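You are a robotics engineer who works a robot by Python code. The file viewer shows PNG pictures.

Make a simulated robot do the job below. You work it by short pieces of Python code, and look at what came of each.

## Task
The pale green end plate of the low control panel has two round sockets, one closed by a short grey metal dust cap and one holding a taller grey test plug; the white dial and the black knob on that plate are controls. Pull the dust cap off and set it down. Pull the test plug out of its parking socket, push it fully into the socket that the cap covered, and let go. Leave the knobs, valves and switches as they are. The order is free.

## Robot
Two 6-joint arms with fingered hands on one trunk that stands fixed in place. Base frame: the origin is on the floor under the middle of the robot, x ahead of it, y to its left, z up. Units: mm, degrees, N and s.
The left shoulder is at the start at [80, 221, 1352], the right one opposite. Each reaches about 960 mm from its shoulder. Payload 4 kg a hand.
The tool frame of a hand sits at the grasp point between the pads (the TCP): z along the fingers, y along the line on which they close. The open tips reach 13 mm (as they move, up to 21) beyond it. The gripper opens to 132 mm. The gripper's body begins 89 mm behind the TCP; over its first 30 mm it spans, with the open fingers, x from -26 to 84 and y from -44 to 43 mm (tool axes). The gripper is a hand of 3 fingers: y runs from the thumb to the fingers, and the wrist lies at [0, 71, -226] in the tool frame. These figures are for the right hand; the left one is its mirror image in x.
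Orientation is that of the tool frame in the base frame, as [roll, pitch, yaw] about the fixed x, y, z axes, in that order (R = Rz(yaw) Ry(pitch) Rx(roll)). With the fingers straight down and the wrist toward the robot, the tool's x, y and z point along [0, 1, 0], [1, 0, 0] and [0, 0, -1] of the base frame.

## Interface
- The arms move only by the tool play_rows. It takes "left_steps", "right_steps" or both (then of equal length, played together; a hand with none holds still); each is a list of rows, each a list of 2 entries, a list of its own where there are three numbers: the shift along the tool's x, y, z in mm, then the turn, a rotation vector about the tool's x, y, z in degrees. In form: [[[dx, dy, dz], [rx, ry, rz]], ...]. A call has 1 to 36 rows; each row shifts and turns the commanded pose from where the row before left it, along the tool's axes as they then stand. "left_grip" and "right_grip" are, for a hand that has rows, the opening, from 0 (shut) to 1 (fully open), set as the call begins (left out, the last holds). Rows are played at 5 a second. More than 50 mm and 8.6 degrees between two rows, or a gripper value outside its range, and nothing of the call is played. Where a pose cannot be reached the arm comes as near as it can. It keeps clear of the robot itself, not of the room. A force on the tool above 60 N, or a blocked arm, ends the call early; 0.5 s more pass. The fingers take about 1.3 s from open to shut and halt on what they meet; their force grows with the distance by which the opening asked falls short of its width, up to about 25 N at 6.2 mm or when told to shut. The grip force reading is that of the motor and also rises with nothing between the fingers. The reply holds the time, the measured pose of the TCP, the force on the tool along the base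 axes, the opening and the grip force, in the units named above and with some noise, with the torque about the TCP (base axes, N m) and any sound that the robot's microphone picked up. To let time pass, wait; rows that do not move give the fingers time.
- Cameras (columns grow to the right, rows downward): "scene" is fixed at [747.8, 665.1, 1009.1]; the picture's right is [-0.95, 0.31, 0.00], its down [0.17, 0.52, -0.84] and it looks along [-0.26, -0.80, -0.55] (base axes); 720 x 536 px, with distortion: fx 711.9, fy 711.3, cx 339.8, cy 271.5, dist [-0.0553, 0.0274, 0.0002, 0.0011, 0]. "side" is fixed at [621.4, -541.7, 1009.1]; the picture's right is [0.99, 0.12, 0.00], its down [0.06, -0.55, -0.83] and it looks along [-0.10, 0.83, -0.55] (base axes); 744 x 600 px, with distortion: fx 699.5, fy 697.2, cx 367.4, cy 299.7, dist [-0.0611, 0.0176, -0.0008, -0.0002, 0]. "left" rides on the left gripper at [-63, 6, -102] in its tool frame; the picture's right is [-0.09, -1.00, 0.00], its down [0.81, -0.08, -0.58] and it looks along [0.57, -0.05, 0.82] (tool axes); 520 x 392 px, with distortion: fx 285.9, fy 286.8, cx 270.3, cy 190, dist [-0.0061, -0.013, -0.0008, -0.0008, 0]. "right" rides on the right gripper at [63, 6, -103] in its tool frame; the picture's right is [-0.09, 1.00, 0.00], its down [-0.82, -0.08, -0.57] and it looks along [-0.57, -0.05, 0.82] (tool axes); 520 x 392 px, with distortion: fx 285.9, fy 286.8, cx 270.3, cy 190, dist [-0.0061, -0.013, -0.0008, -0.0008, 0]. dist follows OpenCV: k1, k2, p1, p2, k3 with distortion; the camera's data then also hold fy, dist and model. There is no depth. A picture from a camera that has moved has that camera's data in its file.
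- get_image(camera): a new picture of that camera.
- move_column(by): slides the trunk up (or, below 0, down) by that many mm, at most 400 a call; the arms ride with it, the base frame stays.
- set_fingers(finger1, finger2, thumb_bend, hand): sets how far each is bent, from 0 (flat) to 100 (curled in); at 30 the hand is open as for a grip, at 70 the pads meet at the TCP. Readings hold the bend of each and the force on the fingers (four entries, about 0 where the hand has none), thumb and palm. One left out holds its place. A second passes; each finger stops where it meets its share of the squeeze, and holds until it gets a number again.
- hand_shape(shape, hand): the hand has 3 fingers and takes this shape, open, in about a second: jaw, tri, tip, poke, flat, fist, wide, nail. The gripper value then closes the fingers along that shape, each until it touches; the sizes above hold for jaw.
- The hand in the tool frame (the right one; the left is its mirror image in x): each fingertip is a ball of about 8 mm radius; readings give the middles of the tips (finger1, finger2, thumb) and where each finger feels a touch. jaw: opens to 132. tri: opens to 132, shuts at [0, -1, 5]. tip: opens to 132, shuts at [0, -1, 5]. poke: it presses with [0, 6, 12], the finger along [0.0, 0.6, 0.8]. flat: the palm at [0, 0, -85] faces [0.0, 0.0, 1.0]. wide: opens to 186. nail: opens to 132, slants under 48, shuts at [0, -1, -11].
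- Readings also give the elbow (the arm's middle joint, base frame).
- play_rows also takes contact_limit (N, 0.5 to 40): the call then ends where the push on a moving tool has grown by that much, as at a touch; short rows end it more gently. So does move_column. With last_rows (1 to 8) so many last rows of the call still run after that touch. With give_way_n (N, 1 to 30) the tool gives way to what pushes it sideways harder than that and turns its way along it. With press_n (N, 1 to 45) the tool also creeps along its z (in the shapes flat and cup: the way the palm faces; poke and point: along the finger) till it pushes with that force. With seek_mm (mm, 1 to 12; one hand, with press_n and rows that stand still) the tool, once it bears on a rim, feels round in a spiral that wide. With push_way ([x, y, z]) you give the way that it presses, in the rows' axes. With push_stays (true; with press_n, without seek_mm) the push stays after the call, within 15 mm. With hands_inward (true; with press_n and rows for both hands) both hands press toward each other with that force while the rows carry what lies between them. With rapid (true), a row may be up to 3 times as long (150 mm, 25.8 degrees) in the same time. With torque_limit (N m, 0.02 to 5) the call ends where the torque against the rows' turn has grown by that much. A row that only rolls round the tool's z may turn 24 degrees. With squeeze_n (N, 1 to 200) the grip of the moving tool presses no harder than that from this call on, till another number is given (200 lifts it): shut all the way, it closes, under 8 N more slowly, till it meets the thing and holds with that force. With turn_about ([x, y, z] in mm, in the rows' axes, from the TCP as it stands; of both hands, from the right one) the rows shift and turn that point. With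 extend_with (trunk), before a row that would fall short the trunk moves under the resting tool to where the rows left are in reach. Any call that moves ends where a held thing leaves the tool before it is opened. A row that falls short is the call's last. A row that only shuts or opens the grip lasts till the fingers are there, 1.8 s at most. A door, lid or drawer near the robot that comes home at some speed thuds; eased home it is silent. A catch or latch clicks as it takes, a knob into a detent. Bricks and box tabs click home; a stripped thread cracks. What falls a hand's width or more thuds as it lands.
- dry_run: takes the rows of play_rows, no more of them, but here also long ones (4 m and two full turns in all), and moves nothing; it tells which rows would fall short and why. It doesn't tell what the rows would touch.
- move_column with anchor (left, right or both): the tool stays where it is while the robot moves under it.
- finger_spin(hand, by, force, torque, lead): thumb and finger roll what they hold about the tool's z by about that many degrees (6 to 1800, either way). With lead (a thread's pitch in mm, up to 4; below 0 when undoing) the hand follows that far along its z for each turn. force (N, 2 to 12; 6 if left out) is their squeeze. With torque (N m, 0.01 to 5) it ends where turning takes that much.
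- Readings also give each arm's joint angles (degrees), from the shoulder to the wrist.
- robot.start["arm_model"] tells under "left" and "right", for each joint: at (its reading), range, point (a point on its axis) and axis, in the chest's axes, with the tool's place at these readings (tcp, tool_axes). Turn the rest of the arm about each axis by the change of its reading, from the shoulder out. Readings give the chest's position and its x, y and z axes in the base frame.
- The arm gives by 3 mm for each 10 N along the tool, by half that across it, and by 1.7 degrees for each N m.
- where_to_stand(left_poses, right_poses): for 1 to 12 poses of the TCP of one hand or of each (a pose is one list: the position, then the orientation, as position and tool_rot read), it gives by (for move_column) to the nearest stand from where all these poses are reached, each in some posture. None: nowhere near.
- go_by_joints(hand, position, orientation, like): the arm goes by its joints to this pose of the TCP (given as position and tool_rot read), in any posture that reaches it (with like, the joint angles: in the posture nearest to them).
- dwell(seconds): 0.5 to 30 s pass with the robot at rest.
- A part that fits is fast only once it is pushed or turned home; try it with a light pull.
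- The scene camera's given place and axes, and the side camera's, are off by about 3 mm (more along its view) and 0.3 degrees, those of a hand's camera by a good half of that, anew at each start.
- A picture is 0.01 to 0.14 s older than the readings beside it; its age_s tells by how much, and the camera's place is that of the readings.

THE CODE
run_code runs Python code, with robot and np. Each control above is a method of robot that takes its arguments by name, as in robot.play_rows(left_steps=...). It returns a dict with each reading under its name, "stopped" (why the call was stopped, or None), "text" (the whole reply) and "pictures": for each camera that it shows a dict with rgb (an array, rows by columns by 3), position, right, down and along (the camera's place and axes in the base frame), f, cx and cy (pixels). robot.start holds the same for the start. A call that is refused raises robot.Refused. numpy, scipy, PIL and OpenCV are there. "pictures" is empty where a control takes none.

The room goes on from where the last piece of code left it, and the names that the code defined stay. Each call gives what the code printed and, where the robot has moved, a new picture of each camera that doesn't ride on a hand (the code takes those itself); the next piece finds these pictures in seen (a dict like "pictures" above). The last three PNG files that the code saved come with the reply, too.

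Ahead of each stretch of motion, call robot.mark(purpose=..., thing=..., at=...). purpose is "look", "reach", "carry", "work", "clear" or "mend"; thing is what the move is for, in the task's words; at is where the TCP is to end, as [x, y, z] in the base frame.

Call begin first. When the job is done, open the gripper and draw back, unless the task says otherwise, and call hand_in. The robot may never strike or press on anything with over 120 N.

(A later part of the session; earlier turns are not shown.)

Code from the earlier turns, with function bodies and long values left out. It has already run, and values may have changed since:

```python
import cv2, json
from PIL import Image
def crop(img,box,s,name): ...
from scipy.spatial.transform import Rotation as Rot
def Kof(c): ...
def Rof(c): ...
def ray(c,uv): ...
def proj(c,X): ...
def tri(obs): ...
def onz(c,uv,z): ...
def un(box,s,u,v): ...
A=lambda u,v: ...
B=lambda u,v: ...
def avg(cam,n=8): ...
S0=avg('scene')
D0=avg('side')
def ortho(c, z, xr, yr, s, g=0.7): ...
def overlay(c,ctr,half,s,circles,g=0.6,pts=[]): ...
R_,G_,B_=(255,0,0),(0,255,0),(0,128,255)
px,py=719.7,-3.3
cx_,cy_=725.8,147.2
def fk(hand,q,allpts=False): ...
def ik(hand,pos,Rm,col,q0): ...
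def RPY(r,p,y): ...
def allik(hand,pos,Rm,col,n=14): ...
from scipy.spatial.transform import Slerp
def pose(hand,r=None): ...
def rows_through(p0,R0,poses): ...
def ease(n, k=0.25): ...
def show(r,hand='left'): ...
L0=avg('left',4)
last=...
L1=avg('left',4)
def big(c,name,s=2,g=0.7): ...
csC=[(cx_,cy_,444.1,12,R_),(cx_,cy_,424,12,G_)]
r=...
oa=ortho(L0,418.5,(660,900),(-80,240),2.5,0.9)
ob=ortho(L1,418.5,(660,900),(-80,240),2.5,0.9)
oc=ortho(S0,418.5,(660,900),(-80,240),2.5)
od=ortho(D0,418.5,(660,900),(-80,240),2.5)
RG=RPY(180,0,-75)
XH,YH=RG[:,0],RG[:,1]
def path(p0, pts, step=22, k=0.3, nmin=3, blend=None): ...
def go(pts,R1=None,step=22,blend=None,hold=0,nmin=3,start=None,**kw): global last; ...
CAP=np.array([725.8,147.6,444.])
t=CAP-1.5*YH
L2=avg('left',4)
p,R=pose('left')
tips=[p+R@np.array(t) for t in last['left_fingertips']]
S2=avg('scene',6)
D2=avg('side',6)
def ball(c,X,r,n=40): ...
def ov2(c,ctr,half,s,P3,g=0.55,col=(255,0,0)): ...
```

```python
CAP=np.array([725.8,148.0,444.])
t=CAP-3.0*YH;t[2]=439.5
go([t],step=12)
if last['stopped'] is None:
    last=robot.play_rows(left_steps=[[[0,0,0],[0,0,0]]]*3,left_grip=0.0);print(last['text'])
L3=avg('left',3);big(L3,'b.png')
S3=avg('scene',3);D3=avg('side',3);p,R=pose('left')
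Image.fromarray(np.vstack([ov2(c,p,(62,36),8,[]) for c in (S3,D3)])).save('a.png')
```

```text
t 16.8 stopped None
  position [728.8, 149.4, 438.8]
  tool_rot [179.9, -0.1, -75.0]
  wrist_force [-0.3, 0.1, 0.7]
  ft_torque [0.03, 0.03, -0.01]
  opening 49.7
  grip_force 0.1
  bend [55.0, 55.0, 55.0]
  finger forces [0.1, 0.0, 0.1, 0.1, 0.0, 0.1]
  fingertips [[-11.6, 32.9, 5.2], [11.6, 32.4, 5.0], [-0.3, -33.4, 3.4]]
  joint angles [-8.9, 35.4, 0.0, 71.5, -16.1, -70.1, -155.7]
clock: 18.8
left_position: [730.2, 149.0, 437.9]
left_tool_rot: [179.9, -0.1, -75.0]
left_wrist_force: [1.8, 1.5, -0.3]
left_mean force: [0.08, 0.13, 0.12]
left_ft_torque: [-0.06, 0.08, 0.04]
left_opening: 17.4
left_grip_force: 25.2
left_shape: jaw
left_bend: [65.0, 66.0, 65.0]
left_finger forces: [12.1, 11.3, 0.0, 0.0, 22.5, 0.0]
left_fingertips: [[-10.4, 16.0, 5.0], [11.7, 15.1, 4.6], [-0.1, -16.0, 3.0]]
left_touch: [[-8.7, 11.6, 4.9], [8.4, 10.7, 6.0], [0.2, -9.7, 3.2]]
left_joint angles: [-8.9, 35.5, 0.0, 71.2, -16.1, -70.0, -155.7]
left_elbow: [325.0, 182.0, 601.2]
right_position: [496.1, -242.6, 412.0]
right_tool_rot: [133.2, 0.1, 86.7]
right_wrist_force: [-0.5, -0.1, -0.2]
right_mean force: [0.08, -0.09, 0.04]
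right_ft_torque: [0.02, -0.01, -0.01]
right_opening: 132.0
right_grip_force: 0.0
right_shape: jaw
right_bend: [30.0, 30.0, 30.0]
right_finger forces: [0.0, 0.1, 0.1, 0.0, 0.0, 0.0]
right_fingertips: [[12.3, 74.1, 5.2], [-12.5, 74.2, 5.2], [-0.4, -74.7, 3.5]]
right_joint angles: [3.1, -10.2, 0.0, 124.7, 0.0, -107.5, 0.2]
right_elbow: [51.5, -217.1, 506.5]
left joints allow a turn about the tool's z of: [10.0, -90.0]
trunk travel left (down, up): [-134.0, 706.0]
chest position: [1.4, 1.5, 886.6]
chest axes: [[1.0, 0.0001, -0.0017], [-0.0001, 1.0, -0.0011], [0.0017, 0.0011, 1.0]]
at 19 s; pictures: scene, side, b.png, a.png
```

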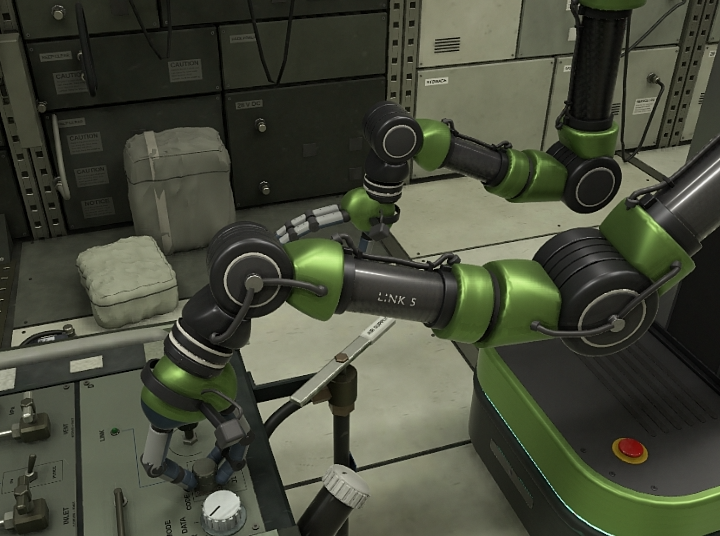

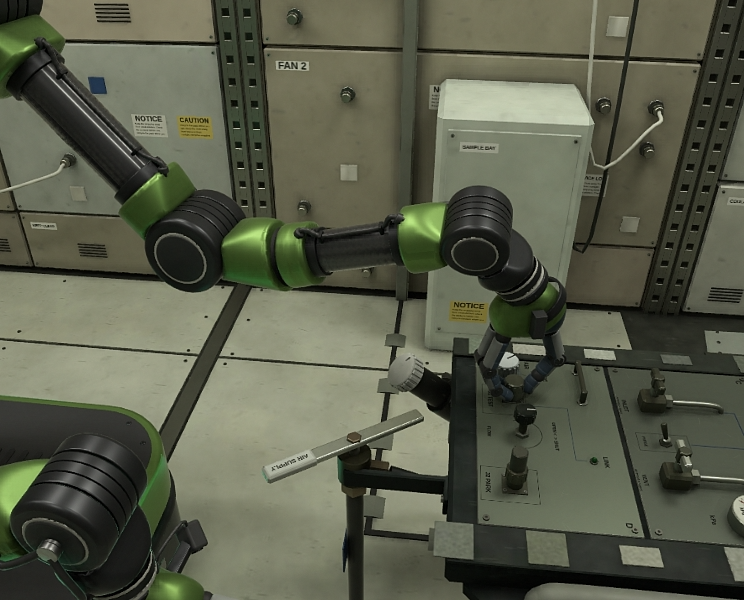

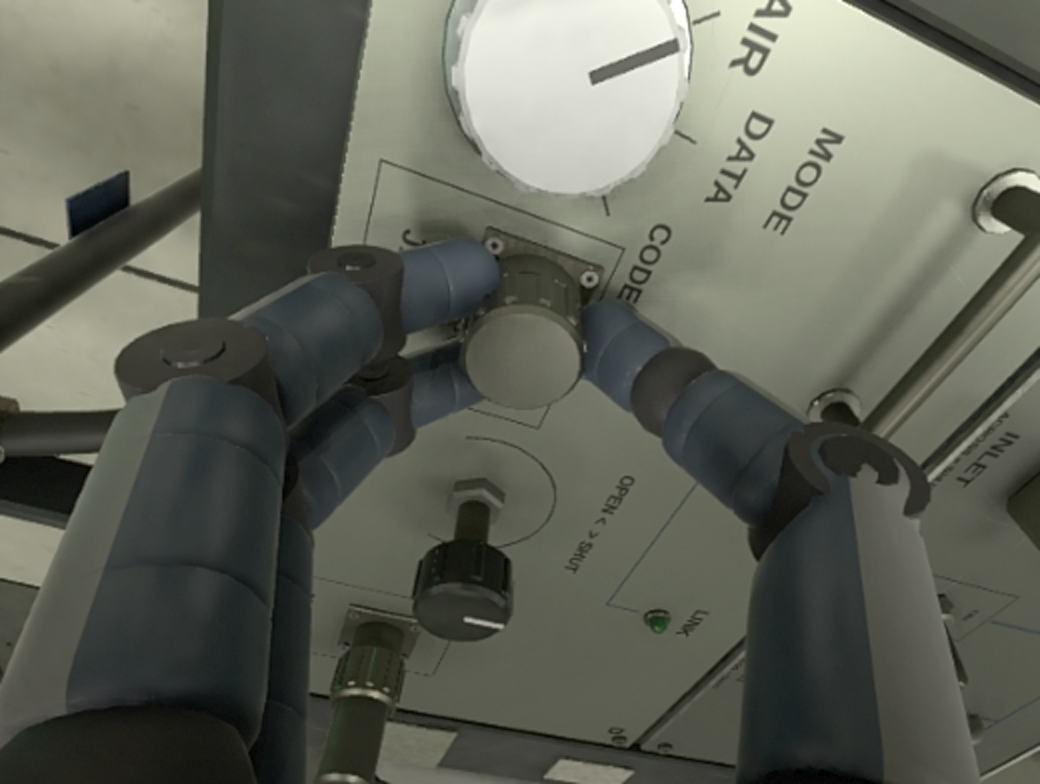

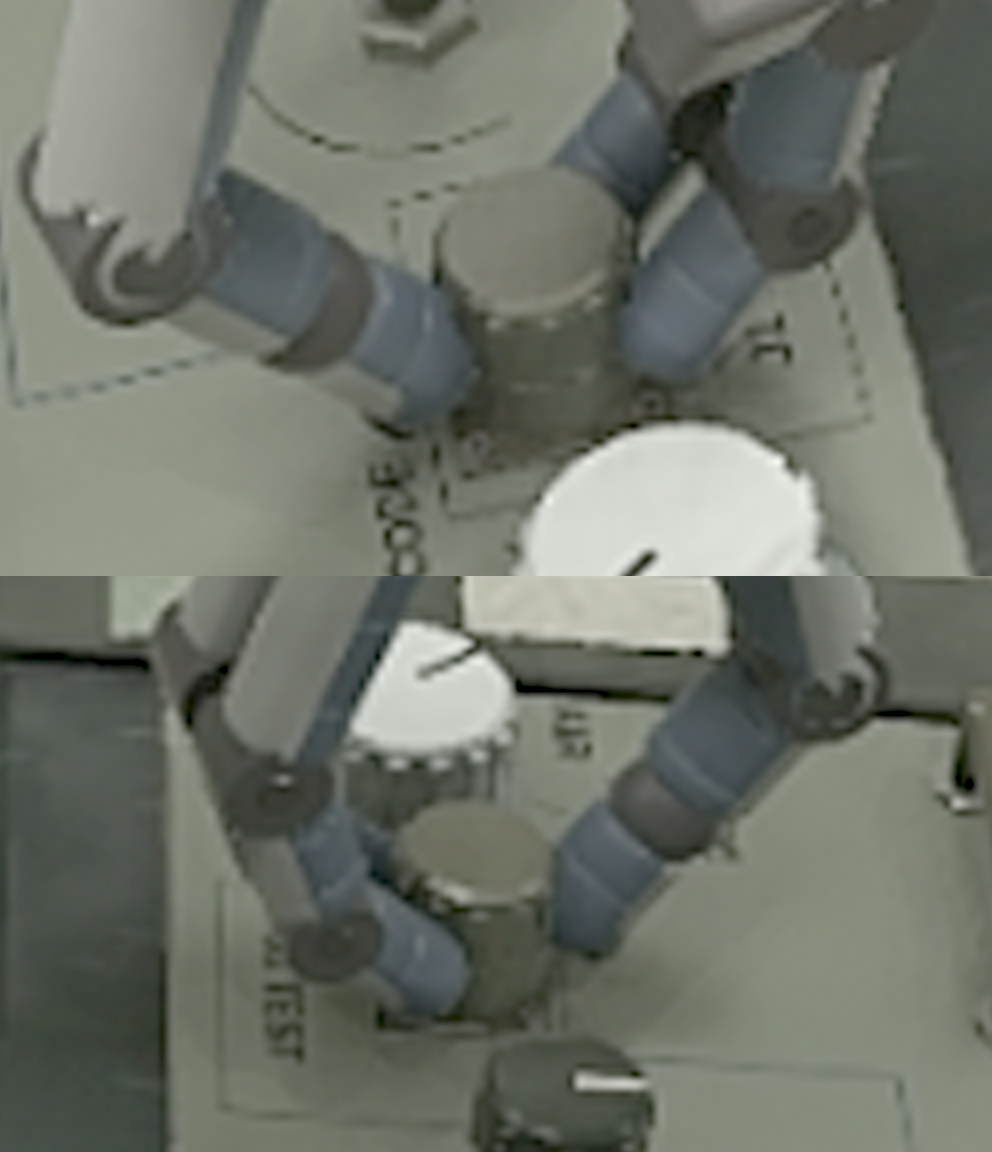

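```python
GC=pose('left')
robot.mark(purpose='work',thing='dust cap',at=[730,149,474])
dz=[1.5,2,2.5,2.5,3,3,3.5,4,5,5,4]
last=robot.play_rows(left_steps=[[[0,0,-d],[0,0,0]] for d in dz]);print(last['text'][:900])
L4=avg('left',3);big(L4,'b.png')
S4=avg('scene',5);D4=avg('side',5);p,R=pose('left');T4=(p,R)
Image.fromarray(np.vstack([ov2(c,[726,148,450],(62,42),8,[]) for c in (S4,D4)])).save('a.png')
```

```text
clock: 21.4
left_position: [729.5, 148.9, 473.8]
left_tool_rot: [-180.0, -0.1, -75.0]
left_wrist_force: [0.3, -0.1, -0.5]
left_ft_torque: [0.01, 0.0, 0.02]
left_opening: 17.4
left_grip_force: 25.3
left_shape: jaw
left_bend: [65.0, 67.0, 65.0]
left_finger forces: [16.3, 13.7, 0.0, 0.1, 22.6, 0.0]
left_fingertips: [[-10.4, 16.0, 5.0], [12.7, 13.8, 5.1], [0.5, -15.1, 3.7]]
left_touch: [[-9.0, 12.4, 5.3], [8.2, 10.6, 4.4], [0.7, -8.9, 2.7]]
left_joint angles: [-8.8, 36.8, 0.0, 75.1, -15.6, -74.8, -157.2]
left_elbow: [333.8, 183.5, 607.3]
right_position: [496.0, -242.6, 412.0]
right_tool_rot: [133.2, 0.1, 86.6]
right_wrist_force: [0.1, -0.9, 0.5]
right_ft_torque: [-0.03, 0.0, 0.02]
right_opening: 132.0
right_grip_force: 0.0
right_shape: jaw
right_bend: [30.0, 30.0, 30.0]
right_finger forces: [0.0, 0.0, 0.1, 0.0, 0.0, 0.0]
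right_fingertips: [[12.3, 74.1, 5.2], [-12.5, 74.2, 5.2], [-0.4, -74.7,
at 21 s; pictures: scene, side, b.png, a.png
```

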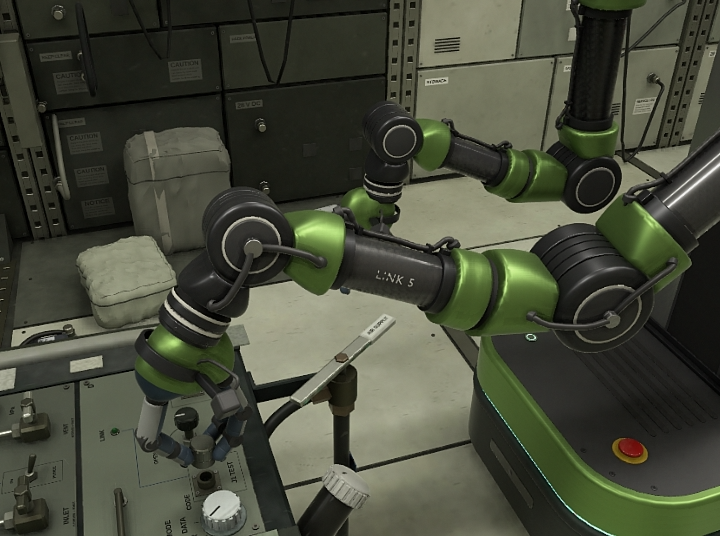

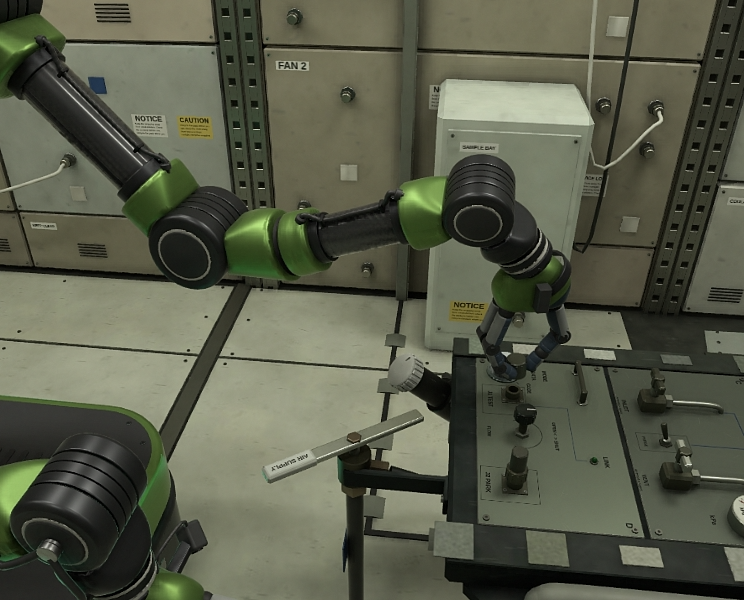

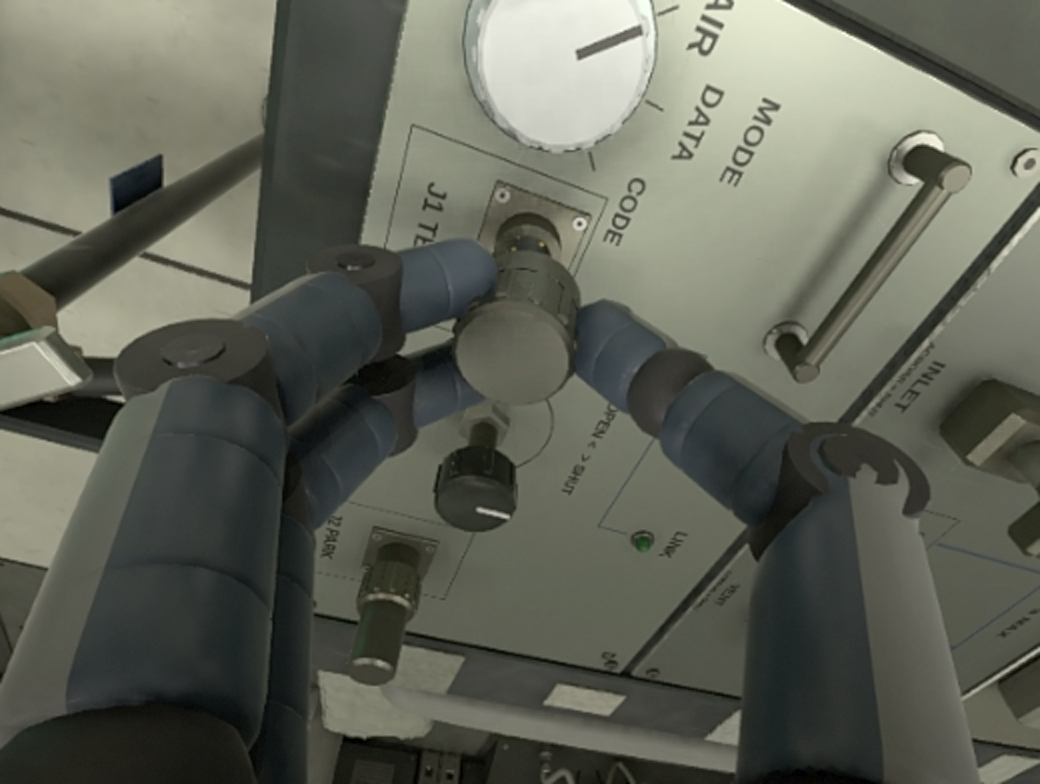

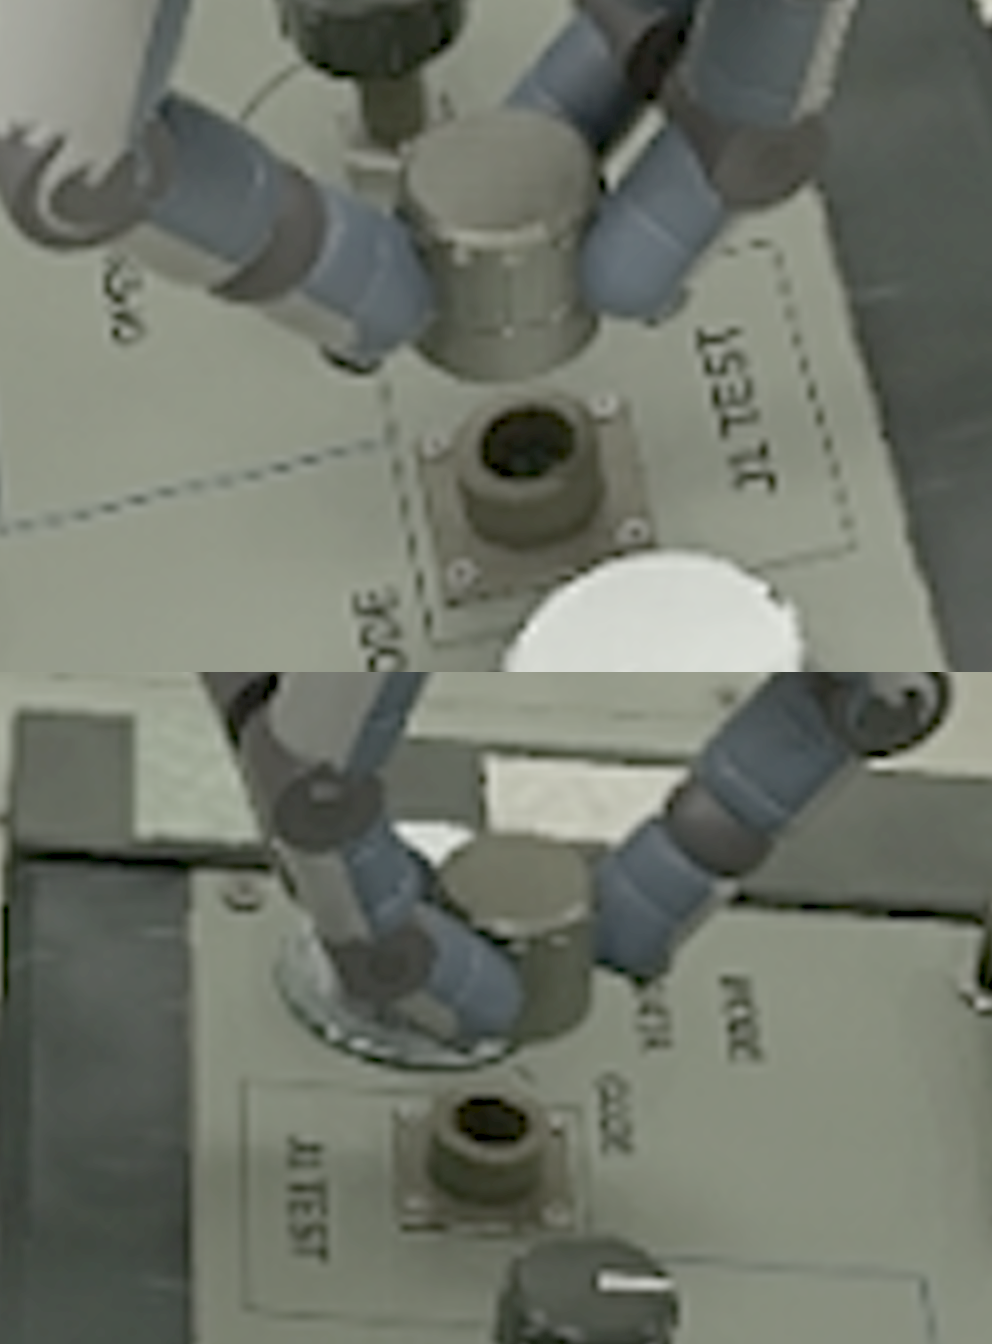

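```python
def unov(c,ctr,half,s,u,v):
    uv=proj(c,ctr)[0]; x0,y0=int(uv[0]-half[0]),int(uv[1]-half[1]);return un((x0,y0),s,u,v)
def intool(c,uv,xt,p,R):
    o,d=ray(c,uv);o=R.T@(o-p);d=R.T@d;return o+d*(xt-o[0])/d[0]
p,R=T4
for nm,(u,v),xt in (('k1',(385,965-672),21),('k2',(325,805-672),22),('th',(890,710-672),11),('thtip',(645,980-672),0),('f2tip',(470,1045-672),12)):
    print(nm,intool(D4,unov(D4,[726,148,450],(62,42),8,u,v),xt,p,R))
print('k1 radius',45/8*np.linalg.norm(p-D4['position'])/700,'k2',55/8*np.linalg.norm(p-D4['position'])/700)
print('mouth',tri([(S4,unov(S4,[726,148,450],(62,42),8,527,442)),(D4,unov(D4,[726,148,450],(62,42),8,491,1120-672))]))
print('cap top',tri([(S4,unov(S4,[726,148,450],(62,42),8,500,172)),(D4,unov(D4,[726,148,450],(62,42),8,515,878-672))]))
q=last['left_joint angles']
for yaw,xy in ((-55,(785,60)),(-60,(783,57)),(-60,(778,55)),(-65,(780,52))):
    Rm=RPY(180,0,yaw);t=np.r_[xy,434]-3*Rm[:,1]
    print(yaw,xy,*ik('left',t,Rm,-470,q),'|',robot.dry_run(left_steps=rows_through(p,R,[(t+[0,0,50],Rm),(t,Rm)]))['text'][:200])
```

```text
k1 [21.  33.3 -7.2]
k2 [ 22.   46.2 -39.5]
th [ 11.  -44.9 -38.7]
thtip [  0.  -18.3  18.9]
f2tip [12.  14.2 18.2]
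k1 radius 7.074897961828185 k2 8.647097508901116
mouth (array([725.6, 146.9, 429.8]), [0.24, 0.24])
cap top (array([723.6, 146.5, 478.7]), [0.18, 0.18])
-55 (785, 60) [ -17.1   58.6    0.    27.6  -34.4  -63.6 -118.5] 3.9020078491938525e-13 | every row is in reach
left fingertips at the last pose, as now bent (base frame): [[767.0, 63.0, 430.0], [783.0, 45.0, 430.0], [800.0, 71.0, 432.0]]
-60 (783, 57) [ -17.    55.9    0.    32.9  -31.7  -63.  -124.9] 6.009413281168861e-13 | every row is in reach
left fingertips at the last pose, as now bent (base frame): [[766.0, 62.0, 430.0], [779.0, 42.0, 430.0], [798.0, 67.0, 432.0]]
-60 (778, 55) [ -17.3   54.3    0.    36.2  -31.4  -64.6 -125.5] 3.873973581844933e-13 | every row is in reach
left fingertips at the last pose, as now bent (base frame): [[761.0, 60.0, 430.0], [774.0, 40.0, 430.0], [793.0, 65.0, 432.0]]
-65 (780, 52) [ -17.1   53.8    0.    37.1  -29.   -62.3 -130.8] 2.6262099795792807e-13 | every row is in reach
left fingertips at the last pose, as now bent (base frame): [[763.0, 58.0, 430.0], [775.0, 37.0, 430.0], [796.0, 60.0, 432.0]]
at 21 s; pictures: scene, side
```

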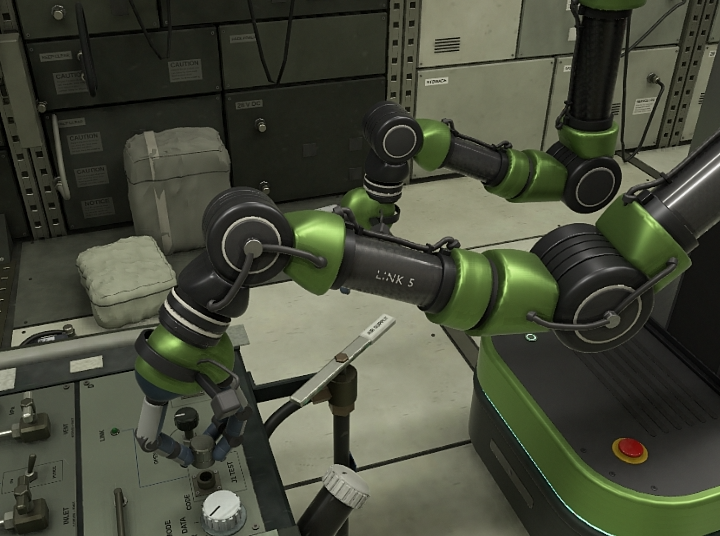

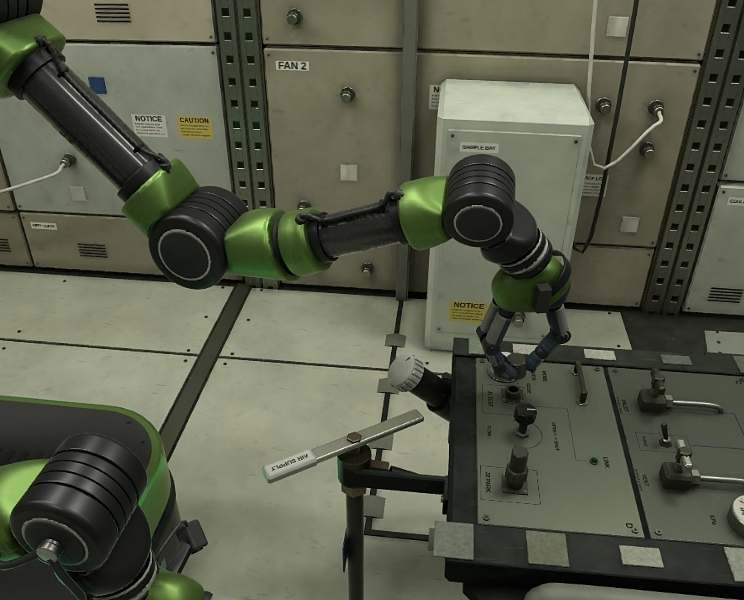

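```python
RG2=RPY(180,0,-62);Y2=RG2[:,1]
PUT=np.array([781,54,435.])-3*Y2
robot.mark(purpose='carry',thing='dust cap',at=PUT.round(1).tolist())
p0,R0=pose('left')
ps=path(p0,[[748,126,490],[PUT[0],PUT[1]+2,484],[PUT[0],PUT[1],443]],step=20,blend=25)
n=len(ps);fr=np.minimum(1,np.r_[ease(n-3),1,1,1]);sl=Slerp([0,1],Rot.from_matrix([R0,RG2]))
for a in ps: print(a)
last=robot.play_rows(left_steps=rows_through(p0,R0,[(a,sl(s).as_matrix()) for a,s in zip(ps,fr)]));show(last)
if last['stopped'] is None:
    last=robot.play_rows(left_steps=[[[0,0,1.5],[0,0,0]]]*3+[[[0,0,1.0],[0,0,0]]]*7,contact_limit=2.5);show(last)
L5=avg('left',3);big(L5,'b.png')
S5=avg('scene',5);D5=avg('side',5);p,R=pose('left')
Image.fromarray(np.vstack([ov2(c,p,(62,42),8,[]) for c in (S5,D5)])).save('a.png')
```

```text
[733.2 144.3 477.1]
[741.1 134.4 483.8]
[751.8 117.9 488.2]
[761.5 100.1 487.7]
[770.8  82.2 486.2]
[779.7  64.9 481.1]
[783.6  56.5 464.1]
[783.6  55.7 449.8]
[783.6  55.4 443. ]
t 24.1 stopped None
  position [783.8, 56.5, 443.9]
  tool_rot [179.9, 0.0, -62.2]
  wrist_force [0.6, 0.0, -0.1]
  ft_torque [0.01, -0.03, -0.02]
  opening 17.1
  grip_force 25.3
  bend [65.0, 67.0, 65.0]
  finger forces [15.3, 13.6, 0.0, 0.0, 21.6, 0.1]
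  fingertips [[-10.4, 16.0, 5.0], [12.7, 13.8, 5.1], [0.5, -15.1, 3.7]]
  joint angles [-17.2, 54.3, 0.0, 37.5, -30.4, -64.4, -128.3]
t 26.3 stopped stopped in row 8 (left hand): the force on the tool changed by as much as was asked; the commanded pose now lies on the row's line, as far along as the tool got
  position [784.1, 56.4, 437.0]
  tool_rot [179.9, 0.0, -62.2]
  wrist_force [0.2, -0.2, 0.0]
  ft_torque [0.0, 0.03, 0.02]
  opening 17.4
  grip_force 24.7
  bend [66.0, 67.0, 65.0]
  finger forces [16.7, 13.6, 0.0, 0.0, 22.6, 0.1]
  fingertips [[-10.4, 16.0, 5.0], [12.1, 14.0, 4.0], [0.4, -15.9, 3.2]]
  joint angles [-17.1, 54.7, 0.0, 35.5, -30.7, -63.0, -127.6]
at 26 s; pictures: scene, side, b.png, a.png
```

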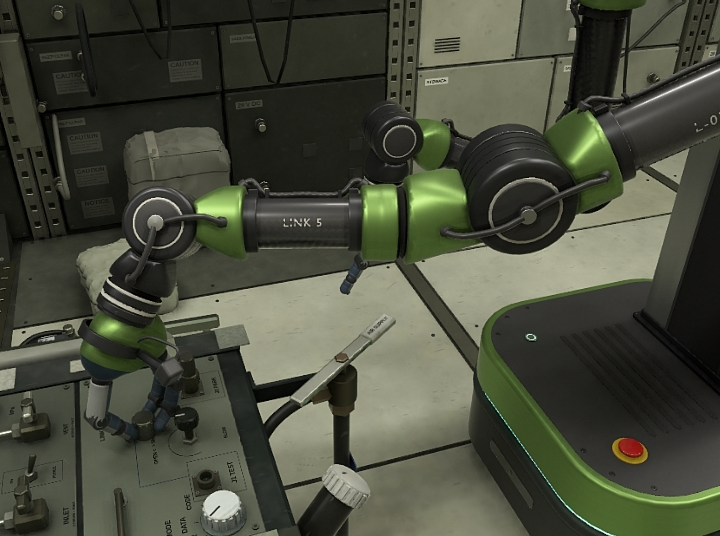

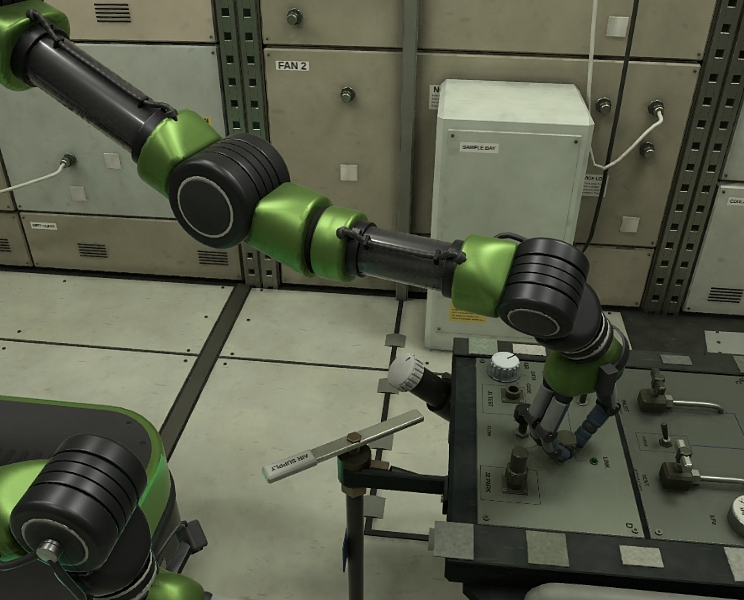

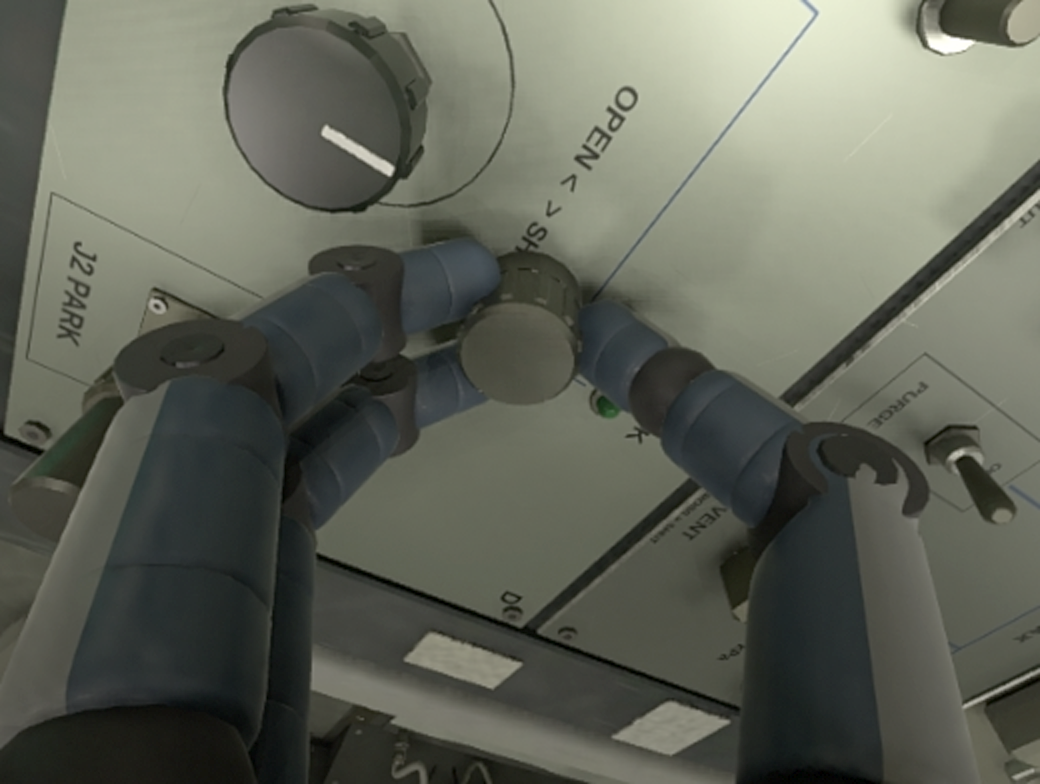

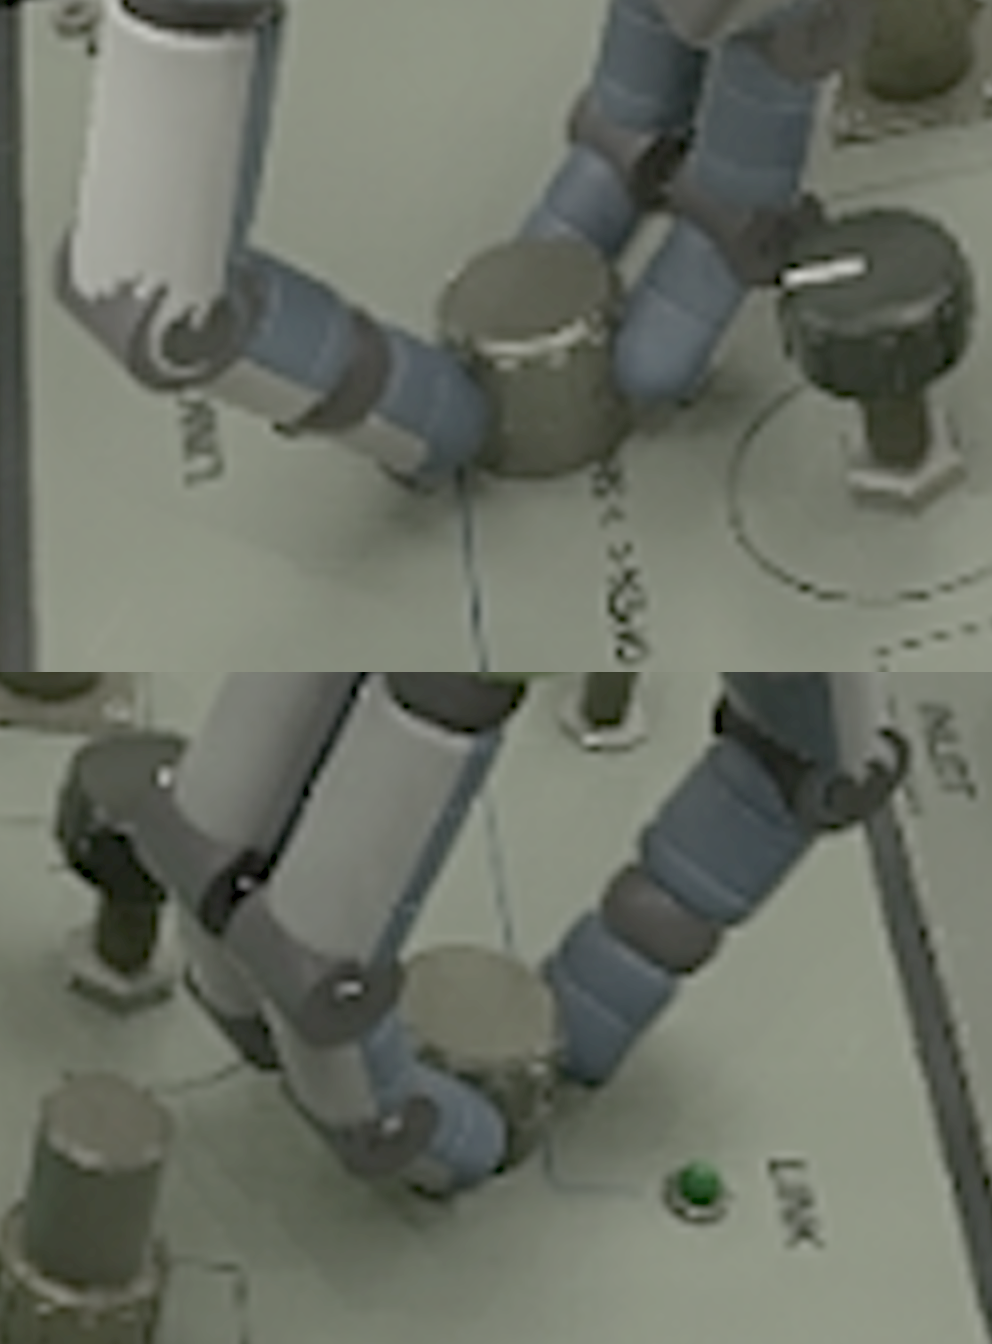

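```python
robot.mark(purpose='clear',thing='dust cap',at=[784,56,470])
last=robot.play_rows(left_steps=[[[0,0,0],[0,0,0]]],left_grip=0.29);show(last)
PLUG=np.array([719.7,-2.8,438.])
tg=PLUG-3.3*Y2
robot.mark(purpose='reach',thing='test plug',at=[round(tg[0],1),round(tg[1],1),442.5])
p0,R0=pose('left')
if last['left_opening']>33:
    go([[p0[0],p0[1],492],[tg[0],tg[1],500],[tg[0],tg[1],480]],R1=RG2,step=18,blend=20)
L6=avg('left',4);big(L6,'b.png')
S6=avg('scene',8);D6=avg('side',8);p,R=pose('left');T6=(p,R)
Image.fromarray(np.vstack([np.hstack([ov2(c,[720,-3,450],(45,40),6,[]),ov2(c,[781,54,430],(30,40),6,[])]) for c in (S6,D6)])).save('a.png')
```

```text
t 27.5 stopped None
  position [784.2, 56.4, 437.0]
  tool_rot [179.9, 0.0, -62.2]
  wrist_force [0.0, 0.6, 0.9]
  ft_torque [-0.01, 0.0, 0.0]
  opening 39.2
  grip_force 0.0
  bend [58.0, 59.0, 58.0]
  finger forces [0.0, 0.1, 0.0, 0.0, 0.0, 0.1]
  fingertips [[-11.9, 27.0, 5.6], [12.0, 26.9, 4.9], [0.1, -28.4, 3.8]]
  joint angles [-17.1, 54.7, 0.0, 35.5, -30.7, -63.0, -127.6]
t 30.2 stopped None
  position [722.1, -0.2, 479.1]
  tool_rot [180.0, 0.1, -61.7]
  wrist_force [0.5, 0.8, 0.5]
  ft_torque [0.01, 0.0, 0.05]
  opening 39.4
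  grip_force 0.0
  bend [58.0, 59.0, 58.0]
  finger forces [0.0, 0.1, 0.0, 0.1, 0.0, 0.1]
  fingertips [[-11.9, 27.0, 5.6], [12.0, 26.9, 4.9], [0.1, -28.4, 3.8]]
  joint angles [-23.9, 45.6, 0.0, 60.1, -31.1, -79.9, -129.4]
at 30 s; pictures: scene, side, b.png, a.png
```

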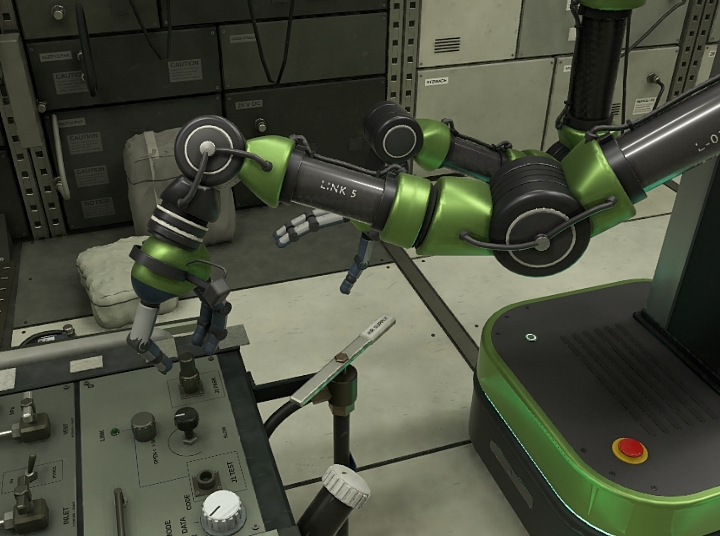

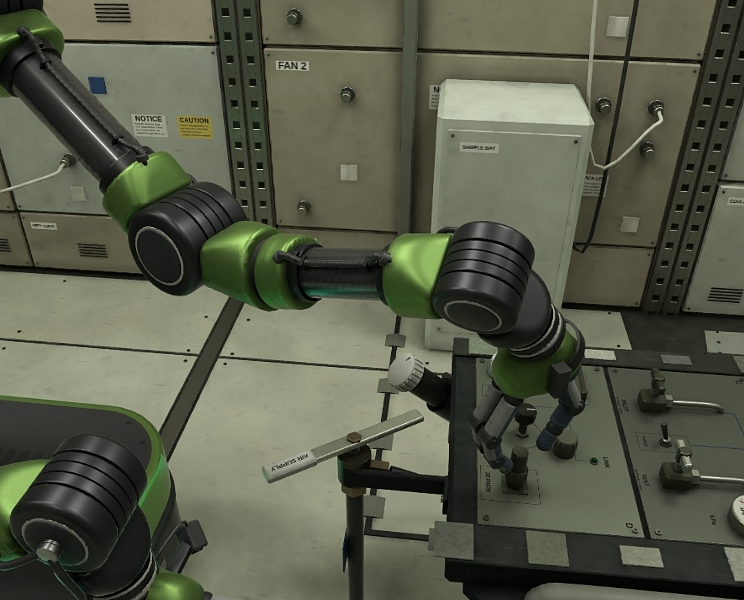

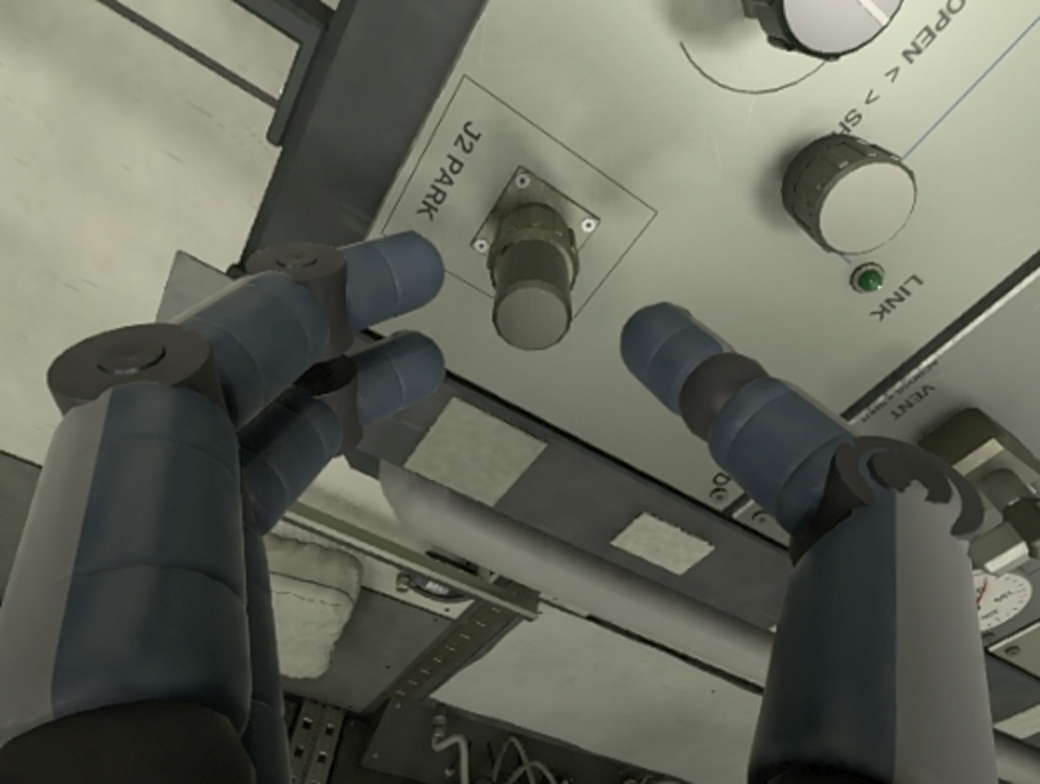

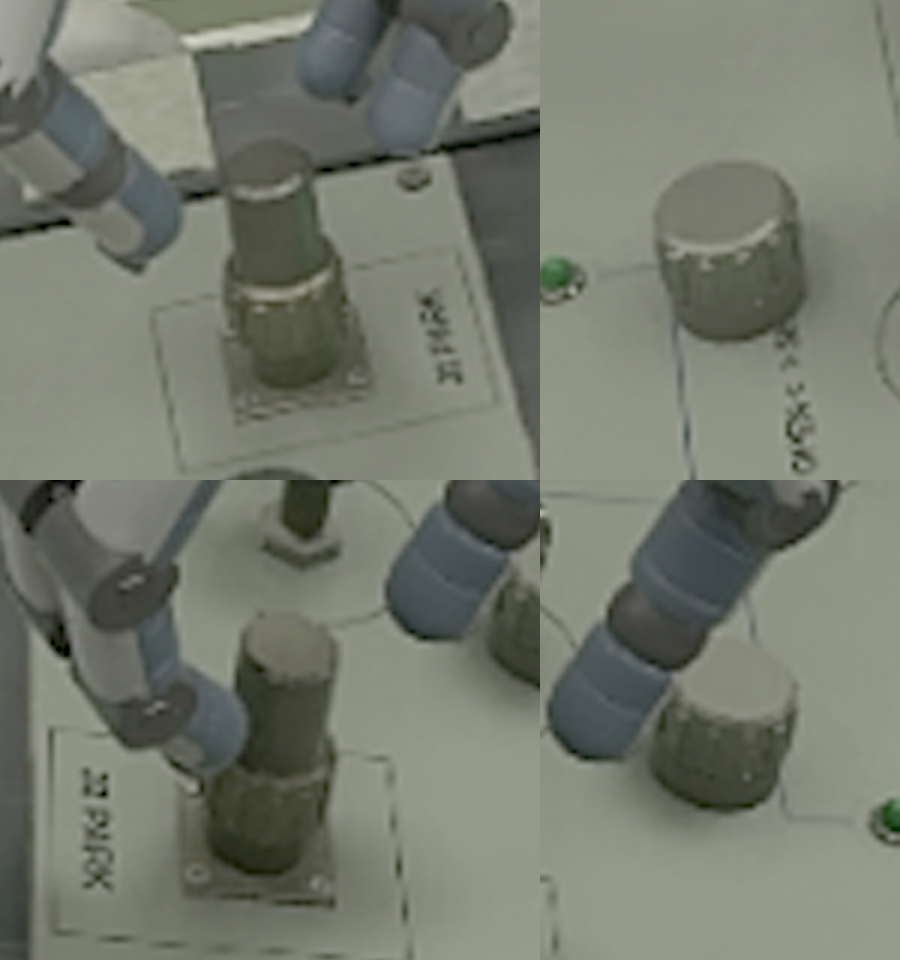

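```python
np.set_printoptions(precision=2,suppress=True,linewidth=160)
b2=lambda u,v:((u+.5)/2-.5,(v+.5)/2-.5)
def refine(c,uv,r=3.2):
    # centre of bright screw ring by template matching on an upsampled patch
    g=cv2.cvtColor(c['rgb'],cv2.COLOR_RGB2GRAY).astype(np.float32)
    best=None
    t=np.linspace(0,2*np.pi,24,endpoint=False)
    for rr in (2.0,2.4,2.8,3.2):
      for dx in np.arange(-1.5,1.51,.1):
        for dy in np.arange(-1.5,1.51,.1):
            x,y=uv[0]+dx,uv[1]+dy
            sm=lambda q:cv2.remap(g,(x+q*np.cos(t))[None].astype(np.float32),(y+q*np.sin(t))[None].astype(np.float32),cv2.INTER_LINEAR).mean()
            s=sm(rr)-0.5*sm(0.4)-0.5*sm(rr+2.4)
            if best is None or s>best[0]: best=(s,x,y)
    return best[1:]
ZF=421.2
scr={'L2':(L2,[(520,197),(596,226)]),'L3':(L3,[(495,244),(590,279)]),'L4':(L4,[(502,195),(580,223)]),'L6':(L6,[(523,180),(589,225),(482,245)])}
for k,(c,l) in scr.items():
    X=np.array([onz(c,refine(c,b2(*a)),ZF) for a in l]);d=X[1]-X[0]
    print(k,X[:,:2].tolist(),'side',np.linalg.norm(d).round(2),'ang',np.degrees(np.arctan2(d[1],d[0])).round(2),'centre',((X[0]+X[1])/2+np.array([d[1],-d[0],0])/2))
cs=[(px,py,470.6,8.5,R_),(px,py,445,11.7,G_),(px,py,431,11.7,G_),(px,py,421,9,B_)]
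i1=overlay(L6,[px,py,445],(40,55),8,cs,g=0.7)
cs=[(725.6,146.9,429.8,6,R_),(725.6,146.9,429,9,G_),(725.6,146.9,421,9,B_)]
i2=overlay(S6,[725.6,146.9,426],(20,27.5),16,cs)
Image.fromarray(np.hstack([i1,i2])).save('a.png')
Image.fromarray(np.hstack([ov2(L2,[px,py,445],(30,48),9,[]),ov2(L4,[px,py,445],(30,48),9,[])])).save('b.png')
```

```text
L2 [[713.5729422952232, 160.99334184090134], [736.1997680212818, 161.08237038792348]] side 22.63 ang 0.23 centre [724.93 149.72 421.2 ]
L3 [[714.1140729657593, 161.6052589510921], [736.6624371031506, 161.57366072466414]] side 22.55 ang -0.08 centre [725.37 150.32 421.2 ]
L4 [[714.5869904925851, 160.6229649596177], [737.2783481723948, 160.64178453402093]] side 22.69 ang 0.05 centre [725.94 149.29 421.2 ]
L6 [[708.4194608876462, 10.644698493688352], [731.0766728938083, 10.64877164395515], [708.4037866484737, -11.92580614326613]] side 22.66 ang 0.01 centre [719.75  -0.68 421.2 ]
at 30 s; pictures: a.png, b.png
```

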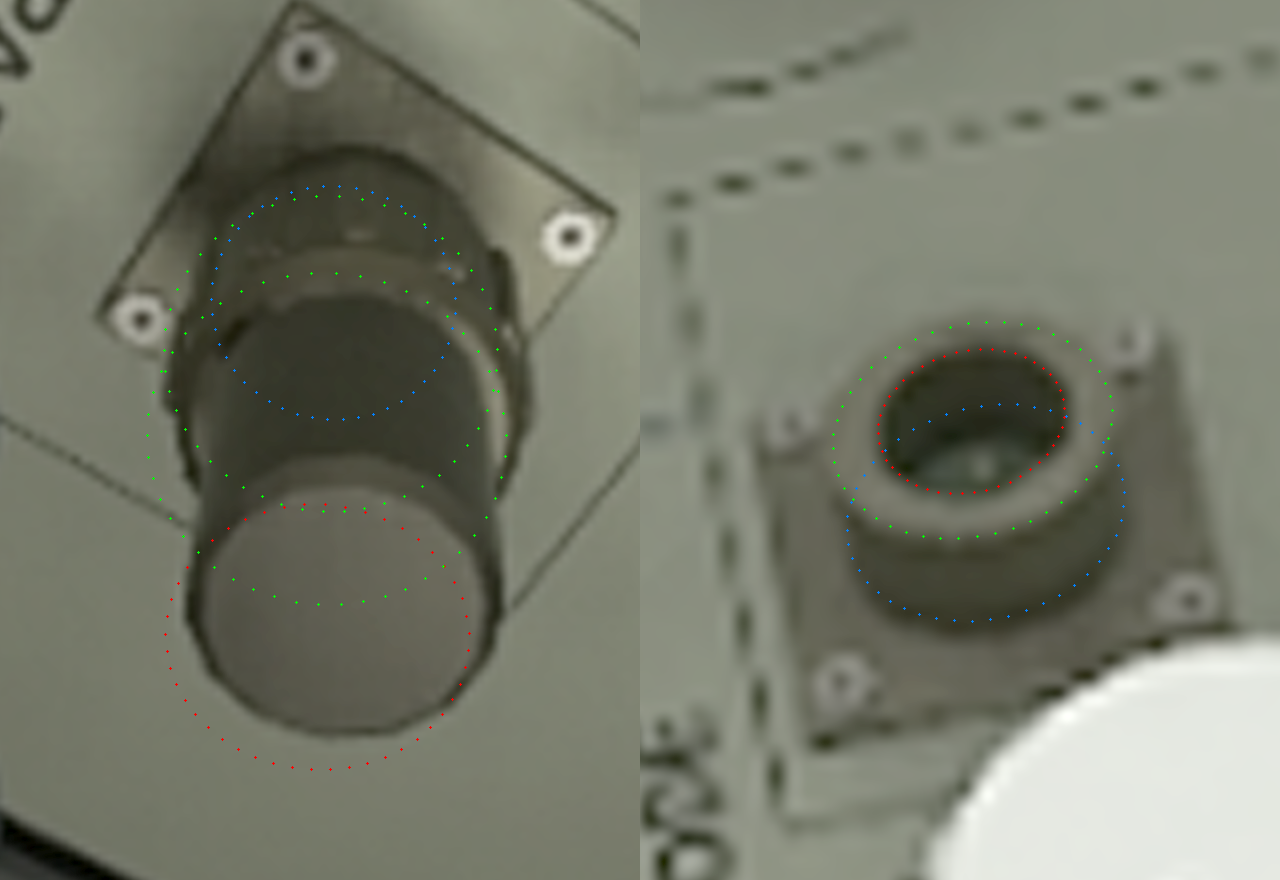

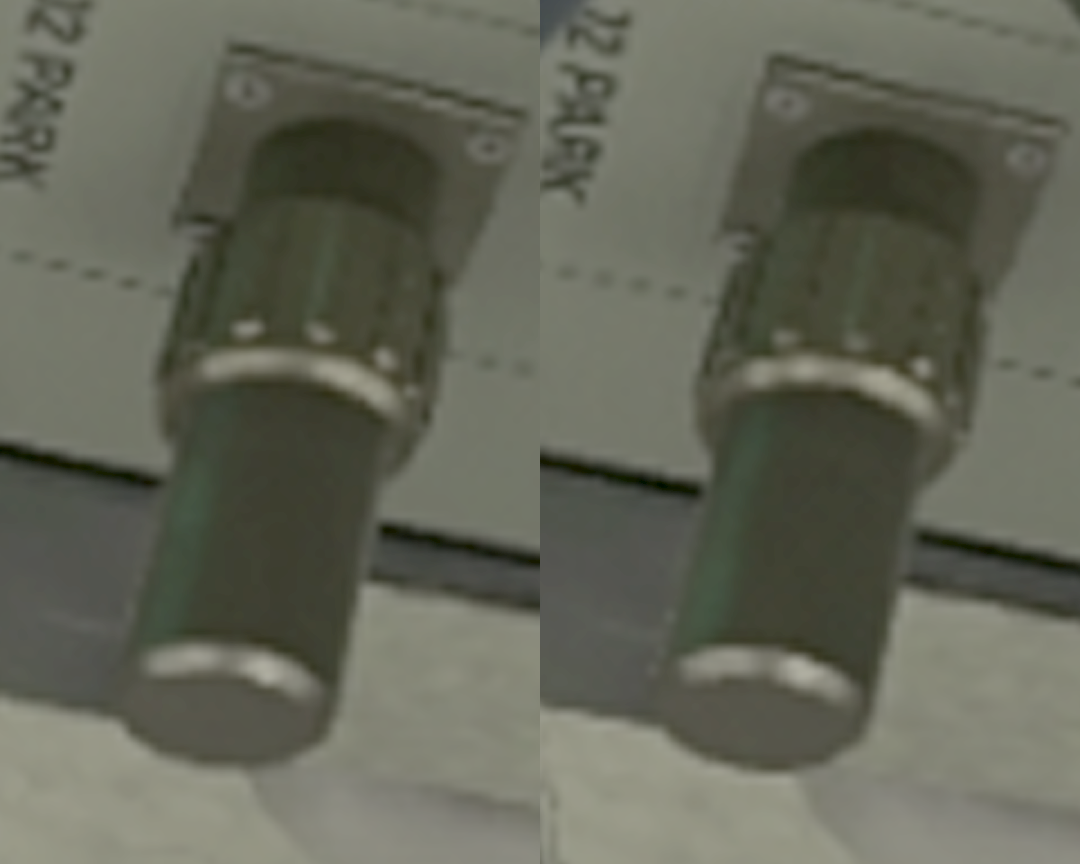

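```python
np.set_printoptions(precision=1,suppress=True,linewidth=160)
go([[724.2,0.0,442.6]],R1=RG2,step=12)
if last['stopped'] is None:
    last=robot.play_rows(left_steps=[[[0,0,0],[0,0,0]]]*3,left_grip=0.0);print(last['text'][:620])
L7=avg('left',4);big(L7,'b.png')
S7=avg('scene',5);D7=avg('side',5);p,R=pose('left');GP=(p,R);R7=last
Image.fromarray(np.vstack([ov2(c,[720,-3,445],(62,42),8,[]) for c in (S7,D7)])).save('a.png')
```

```text
t 31.6 stopped None
  position [722.5, -1.2, 443.1]
  tool_rot [180.0, 0.1, -61.7]
  wrist_force [0.0, -0.3, -0.3]
  ft_torque [-0.01, -0.01, 0.02]
  opening 39.4
  grip_force 0.1
  bend [58.0, 59.0, 58.0]
  finger forces [0.0, 0.1, 0.0, 0.1, 0.1, 0.1]
  fingertips [[-11.9, 27.0, 5.6], [12.0, 26.9, 4.9], [0.1, -28.4, 3.8]]
  joint angles [-23.8, 44.7, 0.0, 55.5, -31.7, -75.2, -126.6]
clock: 34.1
left_position: [723.8, -0.8, 441.5]
left_tool_rot: [179.9, 0.1, -61.7]
left_wrist_force: [0.8, 0.4, 0.6]
left_mean force: [0.31, -0.25, 0.2]
left_ft_torque: [0.0, 0.01, 0.0]
left_opening: 16.9
left_grip_force: 17.5
left_shape: jaw
left_bend: [66.0, 68.0, 64.0]
left_finger forces: [7.1, 6.4, 0.0, 0.0, 14.1, 0.0]
left_fingertips: [[-11.7, 13.8, 5.1], [11.6, 11.1, 5.3], [-0.2, -15.9, 2.9]]
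left_touch: [[-8.2, 9.6, 5.5], [7.9, 8.8, 3.7], [0.2, -9.9, 2.5]]
left_joint angles: [-23.8, 44.7, 0.0, 55.3, -31.6, -75.2, -126.5]
left_elbow: [346.2, 103.7, 641.6]
right_position: [496.1, -242.7, 411.9]
right_tool_ro
at 34 s; pictures: scene, side, b.png, a.png
```

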